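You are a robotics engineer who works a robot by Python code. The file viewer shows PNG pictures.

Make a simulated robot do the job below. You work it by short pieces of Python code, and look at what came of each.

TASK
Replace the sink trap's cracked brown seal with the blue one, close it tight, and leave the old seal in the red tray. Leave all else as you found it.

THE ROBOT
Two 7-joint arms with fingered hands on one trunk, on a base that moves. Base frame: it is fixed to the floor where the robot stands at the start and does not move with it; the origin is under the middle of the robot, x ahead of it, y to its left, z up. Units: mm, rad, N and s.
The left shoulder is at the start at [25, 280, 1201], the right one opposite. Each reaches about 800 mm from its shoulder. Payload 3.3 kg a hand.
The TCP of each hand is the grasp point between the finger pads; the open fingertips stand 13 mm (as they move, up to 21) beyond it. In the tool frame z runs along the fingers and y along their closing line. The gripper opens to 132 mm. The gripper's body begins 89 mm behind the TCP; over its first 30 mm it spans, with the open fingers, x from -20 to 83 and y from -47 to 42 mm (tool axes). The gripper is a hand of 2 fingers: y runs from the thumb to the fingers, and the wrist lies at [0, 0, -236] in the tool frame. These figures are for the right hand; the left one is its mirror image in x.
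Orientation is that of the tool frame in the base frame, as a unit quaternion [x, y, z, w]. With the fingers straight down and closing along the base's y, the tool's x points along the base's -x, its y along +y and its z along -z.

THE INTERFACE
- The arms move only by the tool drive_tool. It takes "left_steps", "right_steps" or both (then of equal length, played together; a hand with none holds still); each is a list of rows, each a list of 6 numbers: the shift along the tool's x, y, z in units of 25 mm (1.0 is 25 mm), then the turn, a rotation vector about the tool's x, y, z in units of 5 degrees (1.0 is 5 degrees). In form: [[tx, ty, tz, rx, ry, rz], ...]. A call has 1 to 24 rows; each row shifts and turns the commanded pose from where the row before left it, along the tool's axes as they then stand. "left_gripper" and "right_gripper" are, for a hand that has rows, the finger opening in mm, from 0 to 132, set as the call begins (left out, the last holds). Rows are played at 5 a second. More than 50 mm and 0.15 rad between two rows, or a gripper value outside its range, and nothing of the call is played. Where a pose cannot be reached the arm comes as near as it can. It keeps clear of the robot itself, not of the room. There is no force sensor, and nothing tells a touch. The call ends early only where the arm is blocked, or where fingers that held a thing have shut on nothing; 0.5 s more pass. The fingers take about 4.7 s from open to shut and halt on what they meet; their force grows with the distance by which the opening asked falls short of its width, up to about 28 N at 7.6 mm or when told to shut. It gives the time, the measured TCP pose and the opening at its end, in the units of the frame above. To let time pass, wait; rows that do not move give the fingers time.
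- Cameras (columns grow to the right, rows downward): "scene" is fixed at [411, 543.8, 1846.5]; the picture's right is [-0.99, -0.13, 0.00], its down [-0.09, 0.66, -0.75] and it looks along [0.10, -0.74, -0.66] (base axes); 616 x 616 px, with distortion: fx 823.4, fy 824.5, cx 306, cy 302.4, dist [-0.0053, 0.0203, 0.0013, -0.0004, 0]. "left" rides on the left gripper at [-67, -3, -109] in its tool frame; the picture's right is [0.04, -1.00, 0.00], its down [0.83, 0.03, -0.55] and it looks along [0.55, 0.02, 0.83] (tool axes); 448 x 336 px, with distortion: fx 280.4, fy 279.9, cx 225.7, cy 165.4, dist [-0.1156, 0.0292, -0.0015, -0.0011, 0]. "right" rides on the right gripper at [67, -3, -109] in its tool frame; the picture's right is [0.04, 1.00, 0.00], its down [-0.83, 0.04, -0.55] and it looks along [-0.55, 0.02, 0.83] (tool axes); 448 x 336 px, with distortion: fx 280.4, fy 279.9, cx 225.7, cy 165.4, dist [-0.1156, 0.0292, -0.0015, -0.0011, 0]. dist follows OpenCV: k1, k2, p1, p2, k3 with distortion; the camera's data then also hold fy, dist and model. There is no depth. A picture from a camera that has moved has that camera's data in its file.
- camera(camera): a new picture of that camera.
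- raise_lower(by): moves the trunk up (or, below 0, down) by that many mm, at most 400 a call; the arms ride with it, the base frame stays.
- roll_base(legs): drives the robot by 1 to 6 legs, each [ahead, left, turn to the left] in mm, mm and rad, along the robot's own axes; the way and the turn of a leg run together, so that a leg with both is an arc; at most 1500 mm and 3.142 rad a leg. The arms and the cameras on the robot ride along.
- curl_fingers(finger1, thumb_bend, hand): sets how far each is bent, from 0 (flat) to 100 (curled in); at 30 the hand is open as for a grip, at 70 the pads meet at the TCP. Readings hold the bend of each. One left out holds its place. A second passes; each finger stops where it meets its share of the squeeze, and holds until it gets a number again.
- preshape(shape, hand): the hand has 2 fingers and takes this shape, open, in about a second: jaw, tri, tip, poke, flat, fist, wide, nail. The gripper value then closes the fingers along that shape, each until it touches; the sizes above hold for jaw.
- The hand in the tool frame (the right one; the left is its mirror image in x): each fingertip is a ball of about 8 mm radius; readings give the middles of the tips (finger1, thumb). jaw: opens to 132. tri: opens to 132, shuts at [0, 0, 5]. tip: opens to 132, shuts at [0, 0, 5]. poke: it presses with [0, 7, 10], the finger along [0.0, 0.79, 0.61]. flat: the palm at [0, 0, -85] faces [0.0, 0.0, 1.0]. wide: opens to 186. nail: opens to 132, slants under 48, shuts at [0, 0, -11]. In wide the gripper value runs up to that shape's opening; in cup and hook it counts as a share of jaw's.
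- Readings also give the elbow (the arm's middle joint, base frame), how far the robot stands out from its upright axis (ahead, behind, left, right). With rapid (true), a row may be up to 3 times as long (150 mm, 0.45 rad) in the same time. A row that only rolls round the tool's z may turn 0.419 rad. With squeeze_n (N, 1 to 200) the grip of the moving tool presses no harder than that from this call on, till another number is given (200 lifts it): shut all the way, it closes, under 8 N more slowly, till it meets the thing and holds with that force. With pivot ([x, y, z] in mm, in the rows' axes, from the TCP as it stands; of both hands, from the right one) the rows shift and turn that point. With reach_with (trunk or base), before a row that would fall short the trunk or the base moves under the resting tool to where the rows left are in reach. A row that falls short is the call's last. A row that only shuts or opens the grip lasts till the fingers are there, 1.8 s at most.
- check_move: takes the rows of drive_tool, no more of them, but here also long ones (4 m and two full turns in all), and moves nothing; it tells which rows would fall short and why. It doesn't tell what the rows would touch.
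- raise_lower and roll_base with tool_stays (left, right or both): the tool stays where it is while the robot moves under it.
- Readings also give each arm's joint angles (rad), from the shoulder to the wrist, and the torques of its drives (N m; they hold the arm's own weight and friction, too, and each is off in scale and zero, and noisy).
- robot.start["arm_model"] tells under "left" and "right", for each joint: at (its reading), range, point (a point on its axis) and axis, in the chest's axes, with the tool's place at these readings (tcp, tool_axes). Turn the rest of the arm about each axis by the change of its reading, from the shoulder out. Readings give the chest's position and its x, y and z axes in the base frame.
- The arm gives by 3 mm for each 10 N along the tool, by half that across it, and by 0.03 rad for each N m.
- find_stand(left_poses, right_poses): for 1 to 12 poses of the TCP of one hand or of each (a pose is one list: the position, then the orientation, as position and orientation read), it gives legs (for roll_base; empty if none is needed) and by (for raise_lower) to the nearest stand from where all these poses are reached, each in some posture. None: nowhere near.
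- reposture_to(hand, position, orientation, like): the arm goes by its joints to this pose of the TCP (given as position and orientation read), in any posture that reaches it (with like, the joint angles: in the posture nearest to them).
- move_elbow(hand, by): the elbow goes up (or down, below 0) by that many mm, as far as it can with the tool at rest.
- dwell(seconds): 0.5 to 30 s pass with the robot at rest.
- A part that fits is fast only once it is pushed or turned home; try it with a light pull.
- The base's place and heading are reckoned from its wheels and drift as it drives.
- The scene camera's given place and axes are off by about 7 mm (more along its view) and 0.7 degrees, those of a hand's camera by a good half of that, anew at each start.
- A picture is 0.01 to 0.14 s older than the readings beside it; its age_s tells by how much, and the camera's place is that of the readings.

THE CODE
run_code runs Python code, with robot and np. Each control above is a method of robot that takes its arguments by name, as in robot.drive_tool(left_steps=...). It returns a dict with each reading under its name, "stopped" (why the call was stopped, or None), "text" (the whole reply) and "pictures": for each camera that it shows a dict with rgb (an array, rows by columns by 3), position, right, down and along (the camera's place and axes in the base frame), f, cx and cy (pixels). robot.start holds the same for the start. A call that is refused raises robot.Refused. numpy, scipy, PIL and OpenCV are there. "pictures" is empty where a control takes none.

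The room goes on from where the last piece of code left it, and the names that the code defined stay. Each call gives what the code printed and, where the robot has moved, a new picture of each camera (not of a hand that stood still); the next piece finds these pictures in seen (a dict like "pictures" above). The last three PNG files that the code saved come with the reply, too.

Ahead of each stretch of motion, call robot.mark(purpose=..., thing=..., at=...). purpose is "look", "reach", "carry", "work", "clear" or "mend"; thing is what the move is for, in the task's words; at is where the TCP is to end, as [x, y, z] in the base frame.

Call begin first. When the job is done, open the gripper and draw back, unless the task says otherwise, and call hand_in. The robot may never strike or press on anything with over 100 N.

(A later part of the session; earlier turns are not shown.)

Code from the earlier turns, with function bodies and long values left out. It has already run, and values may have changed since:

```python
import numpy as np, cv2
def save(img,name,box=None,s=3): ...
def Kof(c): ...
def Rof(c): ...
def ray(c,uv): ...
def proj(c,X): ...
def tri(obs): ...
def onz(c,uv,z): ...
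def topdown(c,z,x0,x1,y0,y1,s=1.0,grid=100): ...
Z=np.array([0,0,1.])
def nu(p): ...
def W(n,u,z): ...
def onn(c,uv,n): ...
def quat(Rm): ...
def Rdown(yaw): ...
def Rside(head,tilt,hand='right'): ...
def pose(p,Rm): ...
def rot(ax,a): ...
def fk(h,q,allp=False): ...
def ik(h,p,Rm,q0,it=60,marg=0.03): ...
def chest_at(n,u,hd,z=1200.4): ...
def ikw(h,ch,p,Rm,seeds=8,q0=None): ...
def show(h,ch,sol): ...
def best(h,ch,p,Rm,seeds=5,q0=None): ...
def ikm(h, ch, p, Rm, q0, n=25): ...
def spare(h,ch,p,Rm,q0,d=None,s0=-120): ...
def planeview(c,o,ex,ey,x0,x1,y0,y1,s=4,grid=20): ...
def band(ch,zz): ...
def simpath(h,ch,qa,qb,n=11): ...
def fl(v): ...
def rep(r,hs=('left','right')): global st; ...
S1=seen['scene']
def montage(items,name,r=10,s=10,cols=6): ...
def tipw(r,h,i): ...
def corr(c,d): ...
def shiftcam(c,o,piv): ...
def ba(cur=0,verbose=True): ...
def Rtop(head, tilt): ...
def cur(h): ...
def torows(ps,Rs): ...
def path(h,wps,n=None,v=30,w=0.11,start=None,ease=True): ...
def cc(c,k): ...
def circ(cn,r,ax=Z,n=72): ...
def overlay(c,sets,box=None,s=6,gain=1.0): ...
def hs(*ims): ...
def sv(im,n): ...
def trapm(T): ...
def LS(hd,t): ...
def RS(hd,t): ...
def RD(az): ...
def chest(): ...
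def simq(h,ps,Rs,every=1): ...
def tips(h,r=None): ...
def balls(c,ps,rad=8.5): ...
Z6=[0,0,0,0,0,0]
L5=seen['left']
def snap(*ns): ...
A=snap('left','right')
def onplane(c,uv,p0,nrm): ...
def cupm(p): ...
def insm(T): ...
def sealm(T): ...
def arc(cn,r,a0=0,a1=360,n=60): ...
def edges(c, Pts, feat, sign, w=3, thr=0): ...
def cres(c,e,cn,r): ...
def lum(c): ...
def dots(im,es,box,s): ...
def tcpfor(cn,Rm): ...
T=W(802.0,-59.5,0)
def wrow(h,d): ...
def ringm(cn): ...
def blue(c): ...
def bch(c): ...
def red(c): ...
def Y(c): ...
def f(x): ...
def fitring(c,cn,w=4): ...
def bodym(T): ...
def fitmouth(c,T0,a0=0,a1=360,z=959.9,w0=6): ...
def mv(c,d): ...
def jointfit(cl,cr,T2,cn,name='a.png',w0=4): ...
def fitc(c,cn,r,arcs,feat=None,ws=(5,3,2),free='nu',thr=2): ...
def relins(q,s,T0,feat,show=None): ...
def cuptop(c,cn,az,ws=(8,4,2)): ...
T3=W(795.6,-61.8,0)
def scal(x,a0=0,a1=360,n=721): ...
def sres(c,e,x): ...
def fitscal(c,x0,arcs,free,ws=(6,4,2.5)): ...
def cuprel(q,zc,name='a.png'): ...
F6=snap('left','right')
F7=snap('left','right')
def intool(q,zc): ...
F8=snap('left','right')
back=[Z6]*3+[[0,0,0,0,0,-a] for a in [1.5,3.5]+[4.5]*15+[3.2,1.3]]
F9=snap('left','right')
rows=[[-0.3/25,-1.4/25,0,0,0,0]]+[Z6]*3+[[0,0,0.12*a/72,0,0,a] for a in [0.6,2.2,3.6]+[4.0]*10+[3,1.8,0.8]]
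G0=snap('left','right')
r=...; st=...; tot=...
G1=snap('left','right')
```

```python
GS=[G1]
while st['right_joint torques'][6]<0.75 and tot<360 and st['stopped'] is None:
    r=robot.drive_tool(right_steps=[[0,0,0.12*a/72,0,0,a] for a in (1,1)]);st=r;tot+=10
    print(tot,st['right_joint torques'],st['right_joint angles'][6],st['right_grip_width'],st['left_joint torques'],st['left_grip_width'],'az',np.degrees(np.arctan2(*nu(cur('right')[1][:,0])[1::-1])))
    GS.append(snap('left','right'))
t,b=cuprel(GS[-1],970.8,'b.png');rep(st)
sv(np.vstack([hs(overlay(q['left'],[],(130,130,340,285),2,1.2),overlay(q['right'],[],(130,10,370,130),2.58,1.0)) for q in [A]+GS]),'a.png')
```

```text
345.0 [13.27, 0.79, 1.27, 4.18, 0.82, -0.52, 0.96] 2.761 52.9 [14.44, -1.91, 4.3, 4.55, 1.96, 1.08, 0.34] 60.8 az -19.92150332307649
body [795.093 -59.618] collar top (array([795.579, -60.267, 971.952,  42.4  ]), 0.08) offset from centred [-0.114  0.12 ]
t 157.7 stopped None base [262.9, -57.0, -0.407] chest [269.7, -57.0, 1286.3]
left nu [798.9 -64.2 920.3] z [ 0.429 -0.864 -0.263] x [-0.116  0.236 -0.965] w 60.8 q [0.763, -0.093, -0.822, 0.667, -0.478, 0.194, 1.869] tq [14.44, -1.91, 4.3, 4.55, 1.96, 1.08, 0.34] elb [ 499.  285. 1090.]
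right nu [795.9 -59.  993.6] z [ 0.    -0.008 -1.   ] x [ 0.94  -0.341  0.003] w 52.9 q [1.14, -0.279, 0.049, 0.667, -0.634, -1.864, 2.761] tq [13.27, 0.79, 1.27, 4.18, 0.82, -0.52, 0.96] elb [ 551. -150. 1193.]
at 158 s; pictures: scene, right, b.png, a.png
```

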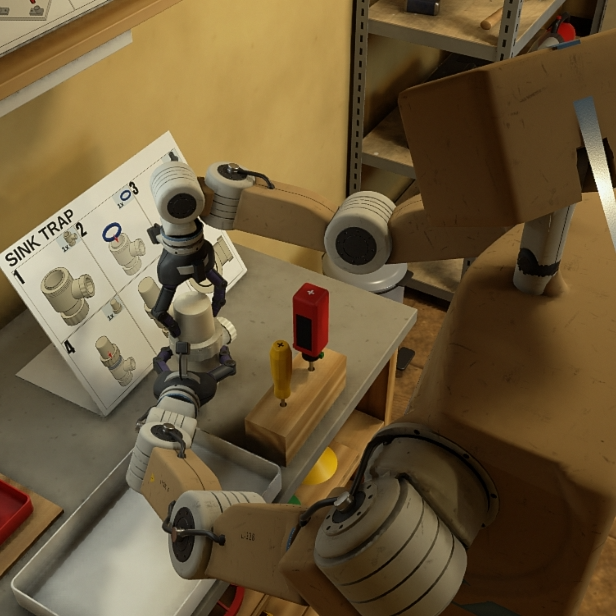

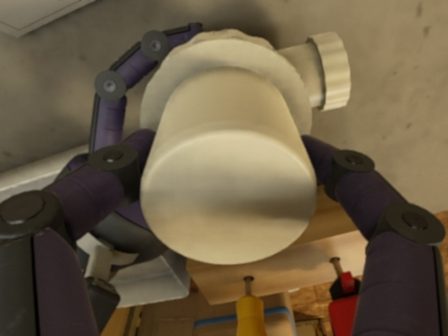

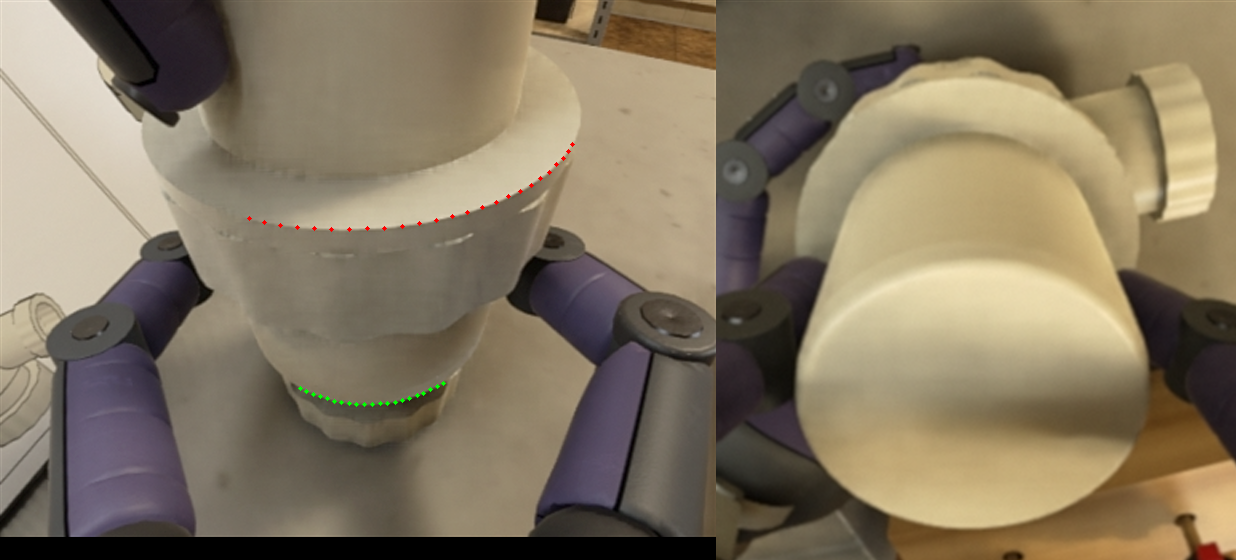

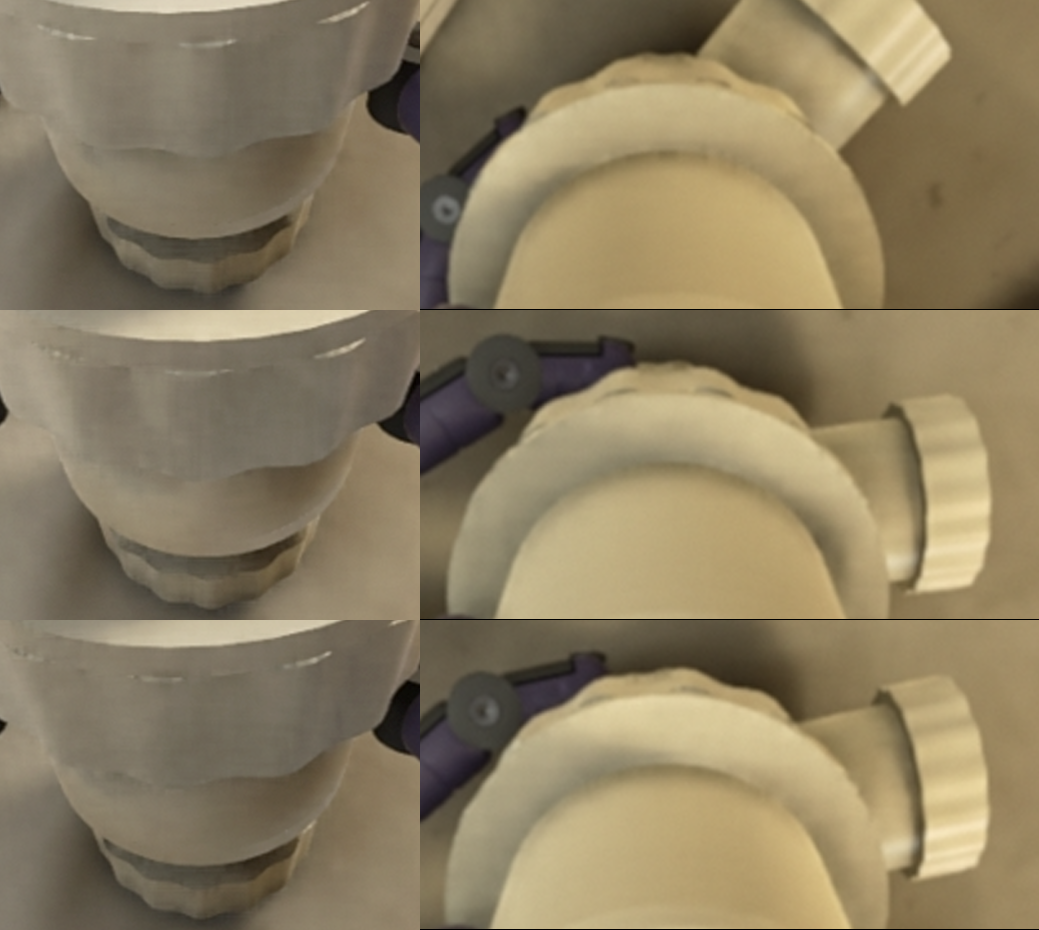

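```python
p0,R0_=cur('right');pE=W(835,-150,1110);RE=RS(-5,80)
robot.mark(purpose='clear',thing='sink trap',at=fl(pE))
rr=[Z6]*3+path('right',[(p0+Z*62,rot(Z,np.radians(10))@R0_),(pE,RE)],v=24)
print(robot.check_move(right_steps=rr)['text']);print(np.array([nu(p) for p in path.last[0]]).round())
r=robot.drive_tool(right_steps=rr,right_gripper=76);rep(r)
H1=snap('left','right','scene');t,b=cuprel(H1,971,'b.png')
for nm,q,T0 in (('before',{'left':L5},T),('after',H1,T3)):
    c=cc(q['left'],'L');t=fitc(c,T0+Z*971,42.4,[(62,172,-1)],ws=(8,4,2),free='nuz');b=fitc(c,W(t[0][0]-.6,t[0][1]+.77,902),35.7,[(85,150,-1)],free='z')
    print(nm,t[:2],b[:2],'collar above body bottom',t[0][2]-b[0][2])
sv(hs(overlay(L5,[],None,1.5,1.1),overlay(H1['left'],[],None,1.5,1.1)),'a.png')
```

```text
every row is in reach
right fingertips at the last pose, as now bent (base frame): [[691.0, -496.0, 1104.0], [725.0, -436.0, 1105.0]]
[[ 796.  -59.  994.]
 [ 796.  -59. 1007.]
 [ 796.  -59. 1032.]
 [ 796.  -59. 1052.]
 [ 797.  -62. 1068.]
 [ 802.  -74. 1082.]
 [ 811.  -93. 1094.]
 [ 821. -118. 1104.]
 [ 830. -139. 1109.]
 [ 835. -150. 1110.]]
t 162.0 stopped None base [262.9, -57.0, -0.407] chest [269.6, -59.0, 1284.8]
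left nu [800.5 -64.7 919.7] z [ 0.456 -0.851 -0.26 ] x [-0.123  0.229 -0.966] w 60.5 q [0.733, -0.087, -0.805, 0.721, -0.452, 0.147, 1.873] tq [12.75, -3.5, 2.89, 4.87, 0.57, 1.03, 0.01] elb [ 491.  287. 1081.]
right nu [ 833.5 -152.2 1108.1] z [ 0.172 -0.02  -0.985] x [ 0.978 -0.114  0.173] w 77.0 q [1.52, -0.082, 0.321, 0.332, -1.351, -1.932, 3.019] tq [15.65, -0.12, 0.99, 4.21, -0.01, 0.16, 0.0] elb [ 577. -216. 1292.]
body [796.619 -60.192] collar top (array([797.019, -60.726, 971.025,  42.4  ]), 0.1) offset from centred [-0.2    0.236]
before (array([801.765, -58.979, 971.274,  42.4  ]), 0.09) (array([801.165, -58.209, 903.345,  35.7  ]), 0.12) collar above body bottom 67.92957677213076
after (array([797.03 , -60.741, 971.006,  42.4  ]), 0.1) (array([796.43 , -59.971, 902.701,  35.7  ]), 0.1) collar above body bottom 68.305811177132
at 162 s; pictures: scene, right, b.png, a.png
```

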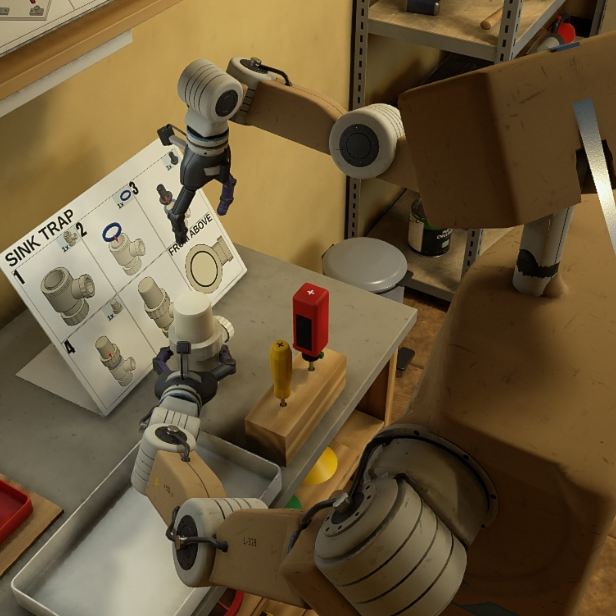

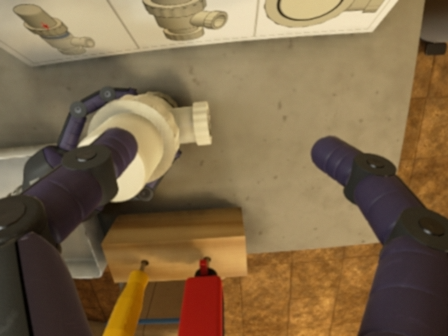

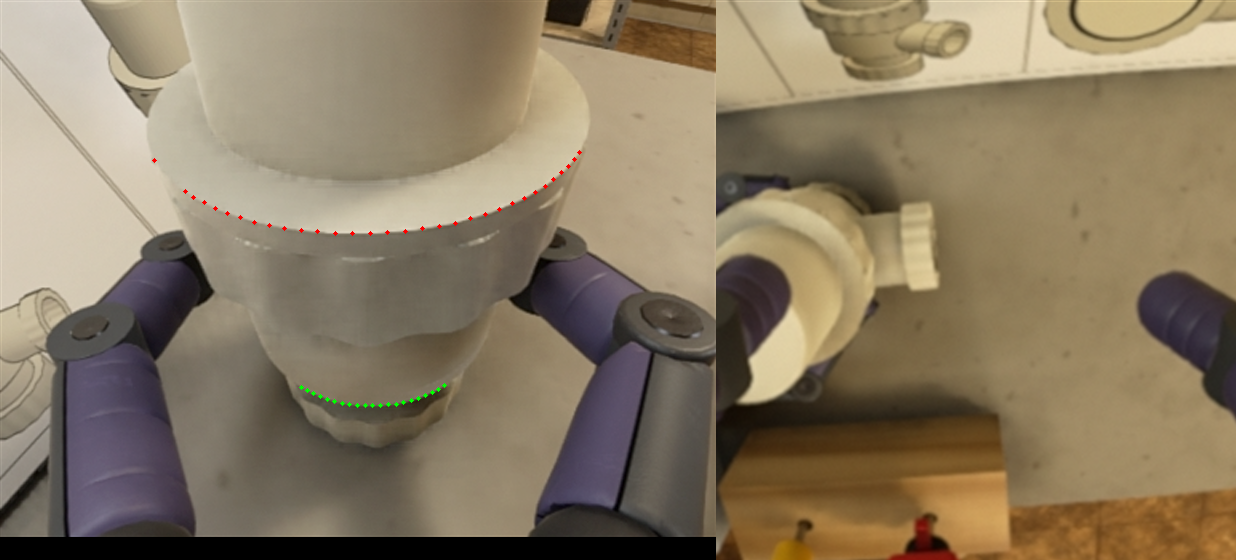

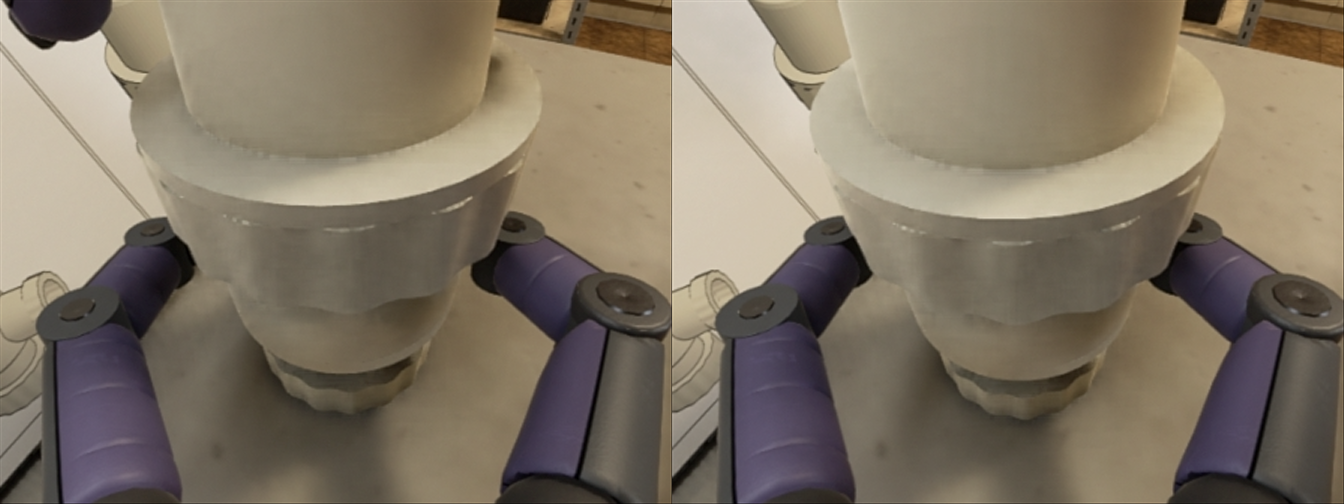

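```python
p0,R0_=cur('left');pF=W(730,85,1010)
robot.mark(purpose='clear',thing='sink trap',at=fl(pF))
rl=[Z6]*4+path('left',[(p0-R0_[:,2]*80,R0_),(pF,R0_)],v=24)
print(robot.check_move(left_steps=rl)['text'])
r=robot.drive_tool(left_steps=rl,left_gripper=125);rep(r)
Z1=snap('scene','right','left')
sv(hs(overlay(S1,[],(0,110,420,616),1.6),overlay(Z1['scene'],[],(0,110,420,616),1.6)),'a.png')
sv(hs(overlay(cc(Z1['left'],'L'),trapm(W(796.5,-61,0.8)),None,1.5),overlay(Z1['right'],[],None,1.5)),'b.png')
```

```text
every row is in reach
left fingertips at the last pose, as now bent (base frame): [[743.0, -208.0, 1009.0], [665.0, -214.0, 1010.0]]
t 167.3 stopped None base [262.9, -57.0, -0.407] chest [270.2, -57.7, 1284.8]
left nu [ 729.7   85.6 1010.3] z [ 0.457 -0.85  -0.261] x [-0.124  0.229 -0.965] w 124.4 q [0.44, 0.469, -0.571, 1.749, -0.693, -0.136, 2.257] tq [9.74, 2.01, 4.08, 4.16, 1.17, 0.76, -0.03] elb [ 419.  450. 1056.]
right nu [ 834.  -150.  1109.9] z [ 0.172 -0.022 -0.985] x [ 0.978 -0.114  0.174] w 77.0 q [1.517, -0.082, 0.318, 0.335, -1.346, -1.929, 3.014] tq [15.98, 0.15, 1.1, 4.29, 0.01, 0.17, -0.02] elb [ 577. -216. 1292.]
at 167 s; pictures: scene, left, a.png, b.png
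```

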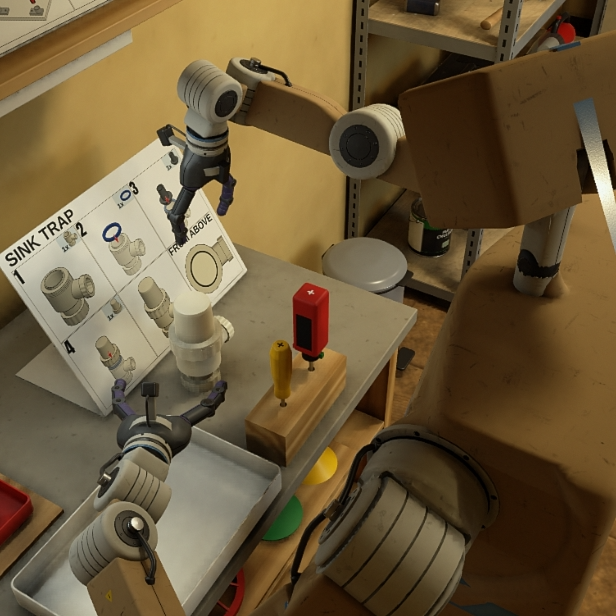

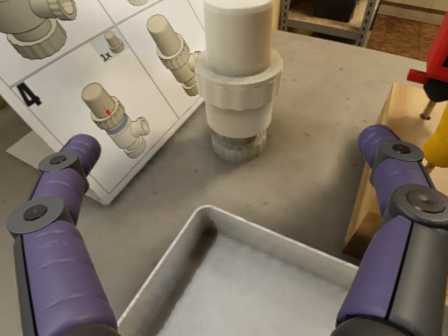

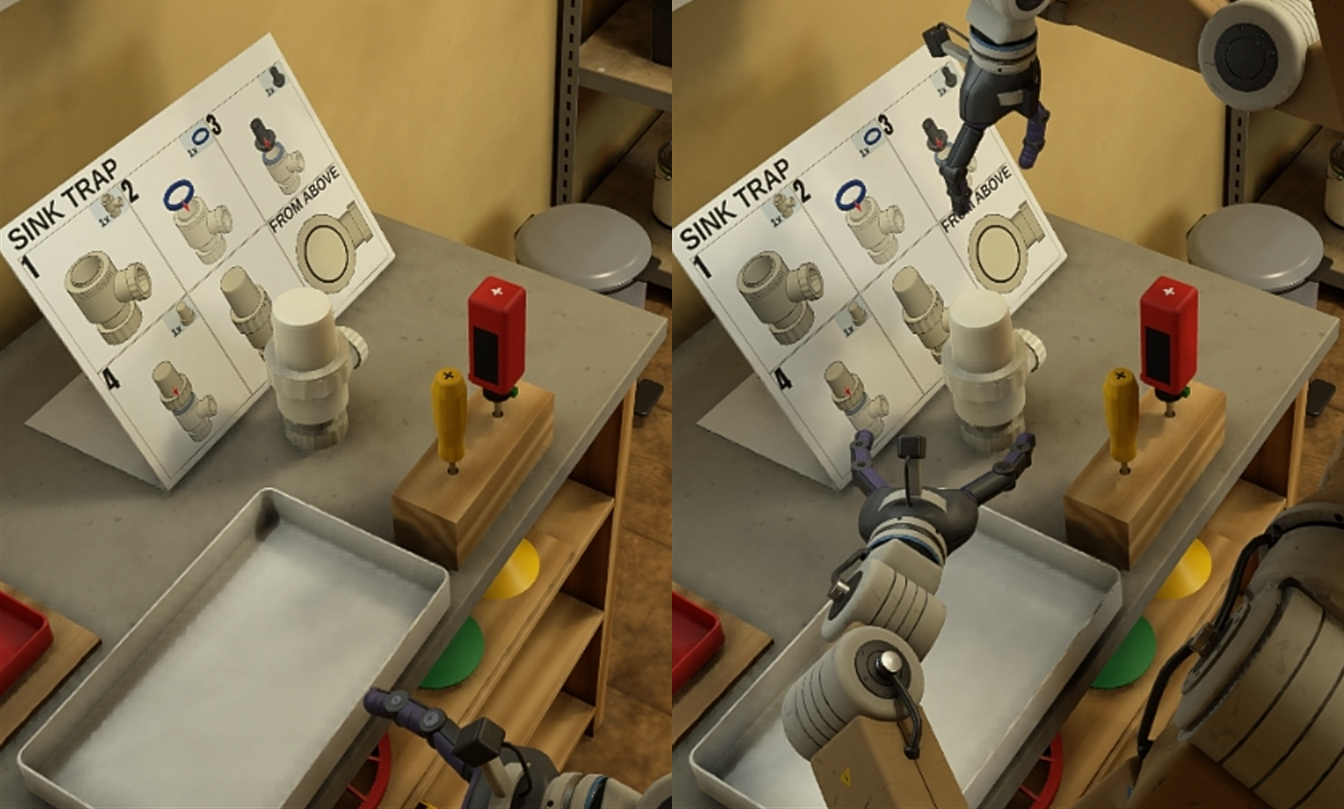

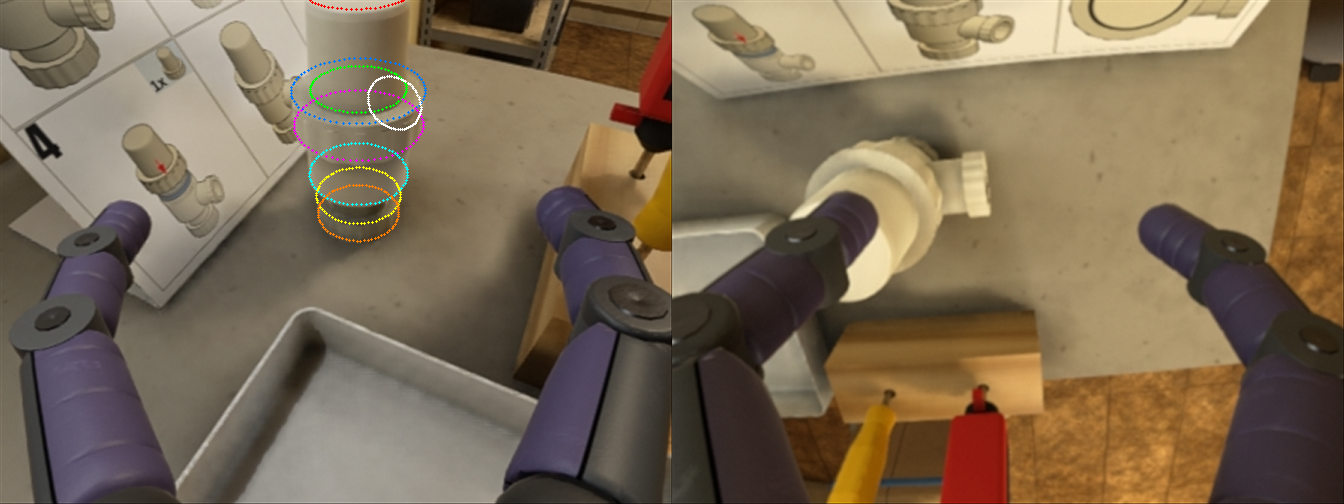

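Request:
hand_in()

```text
Handed in.
```

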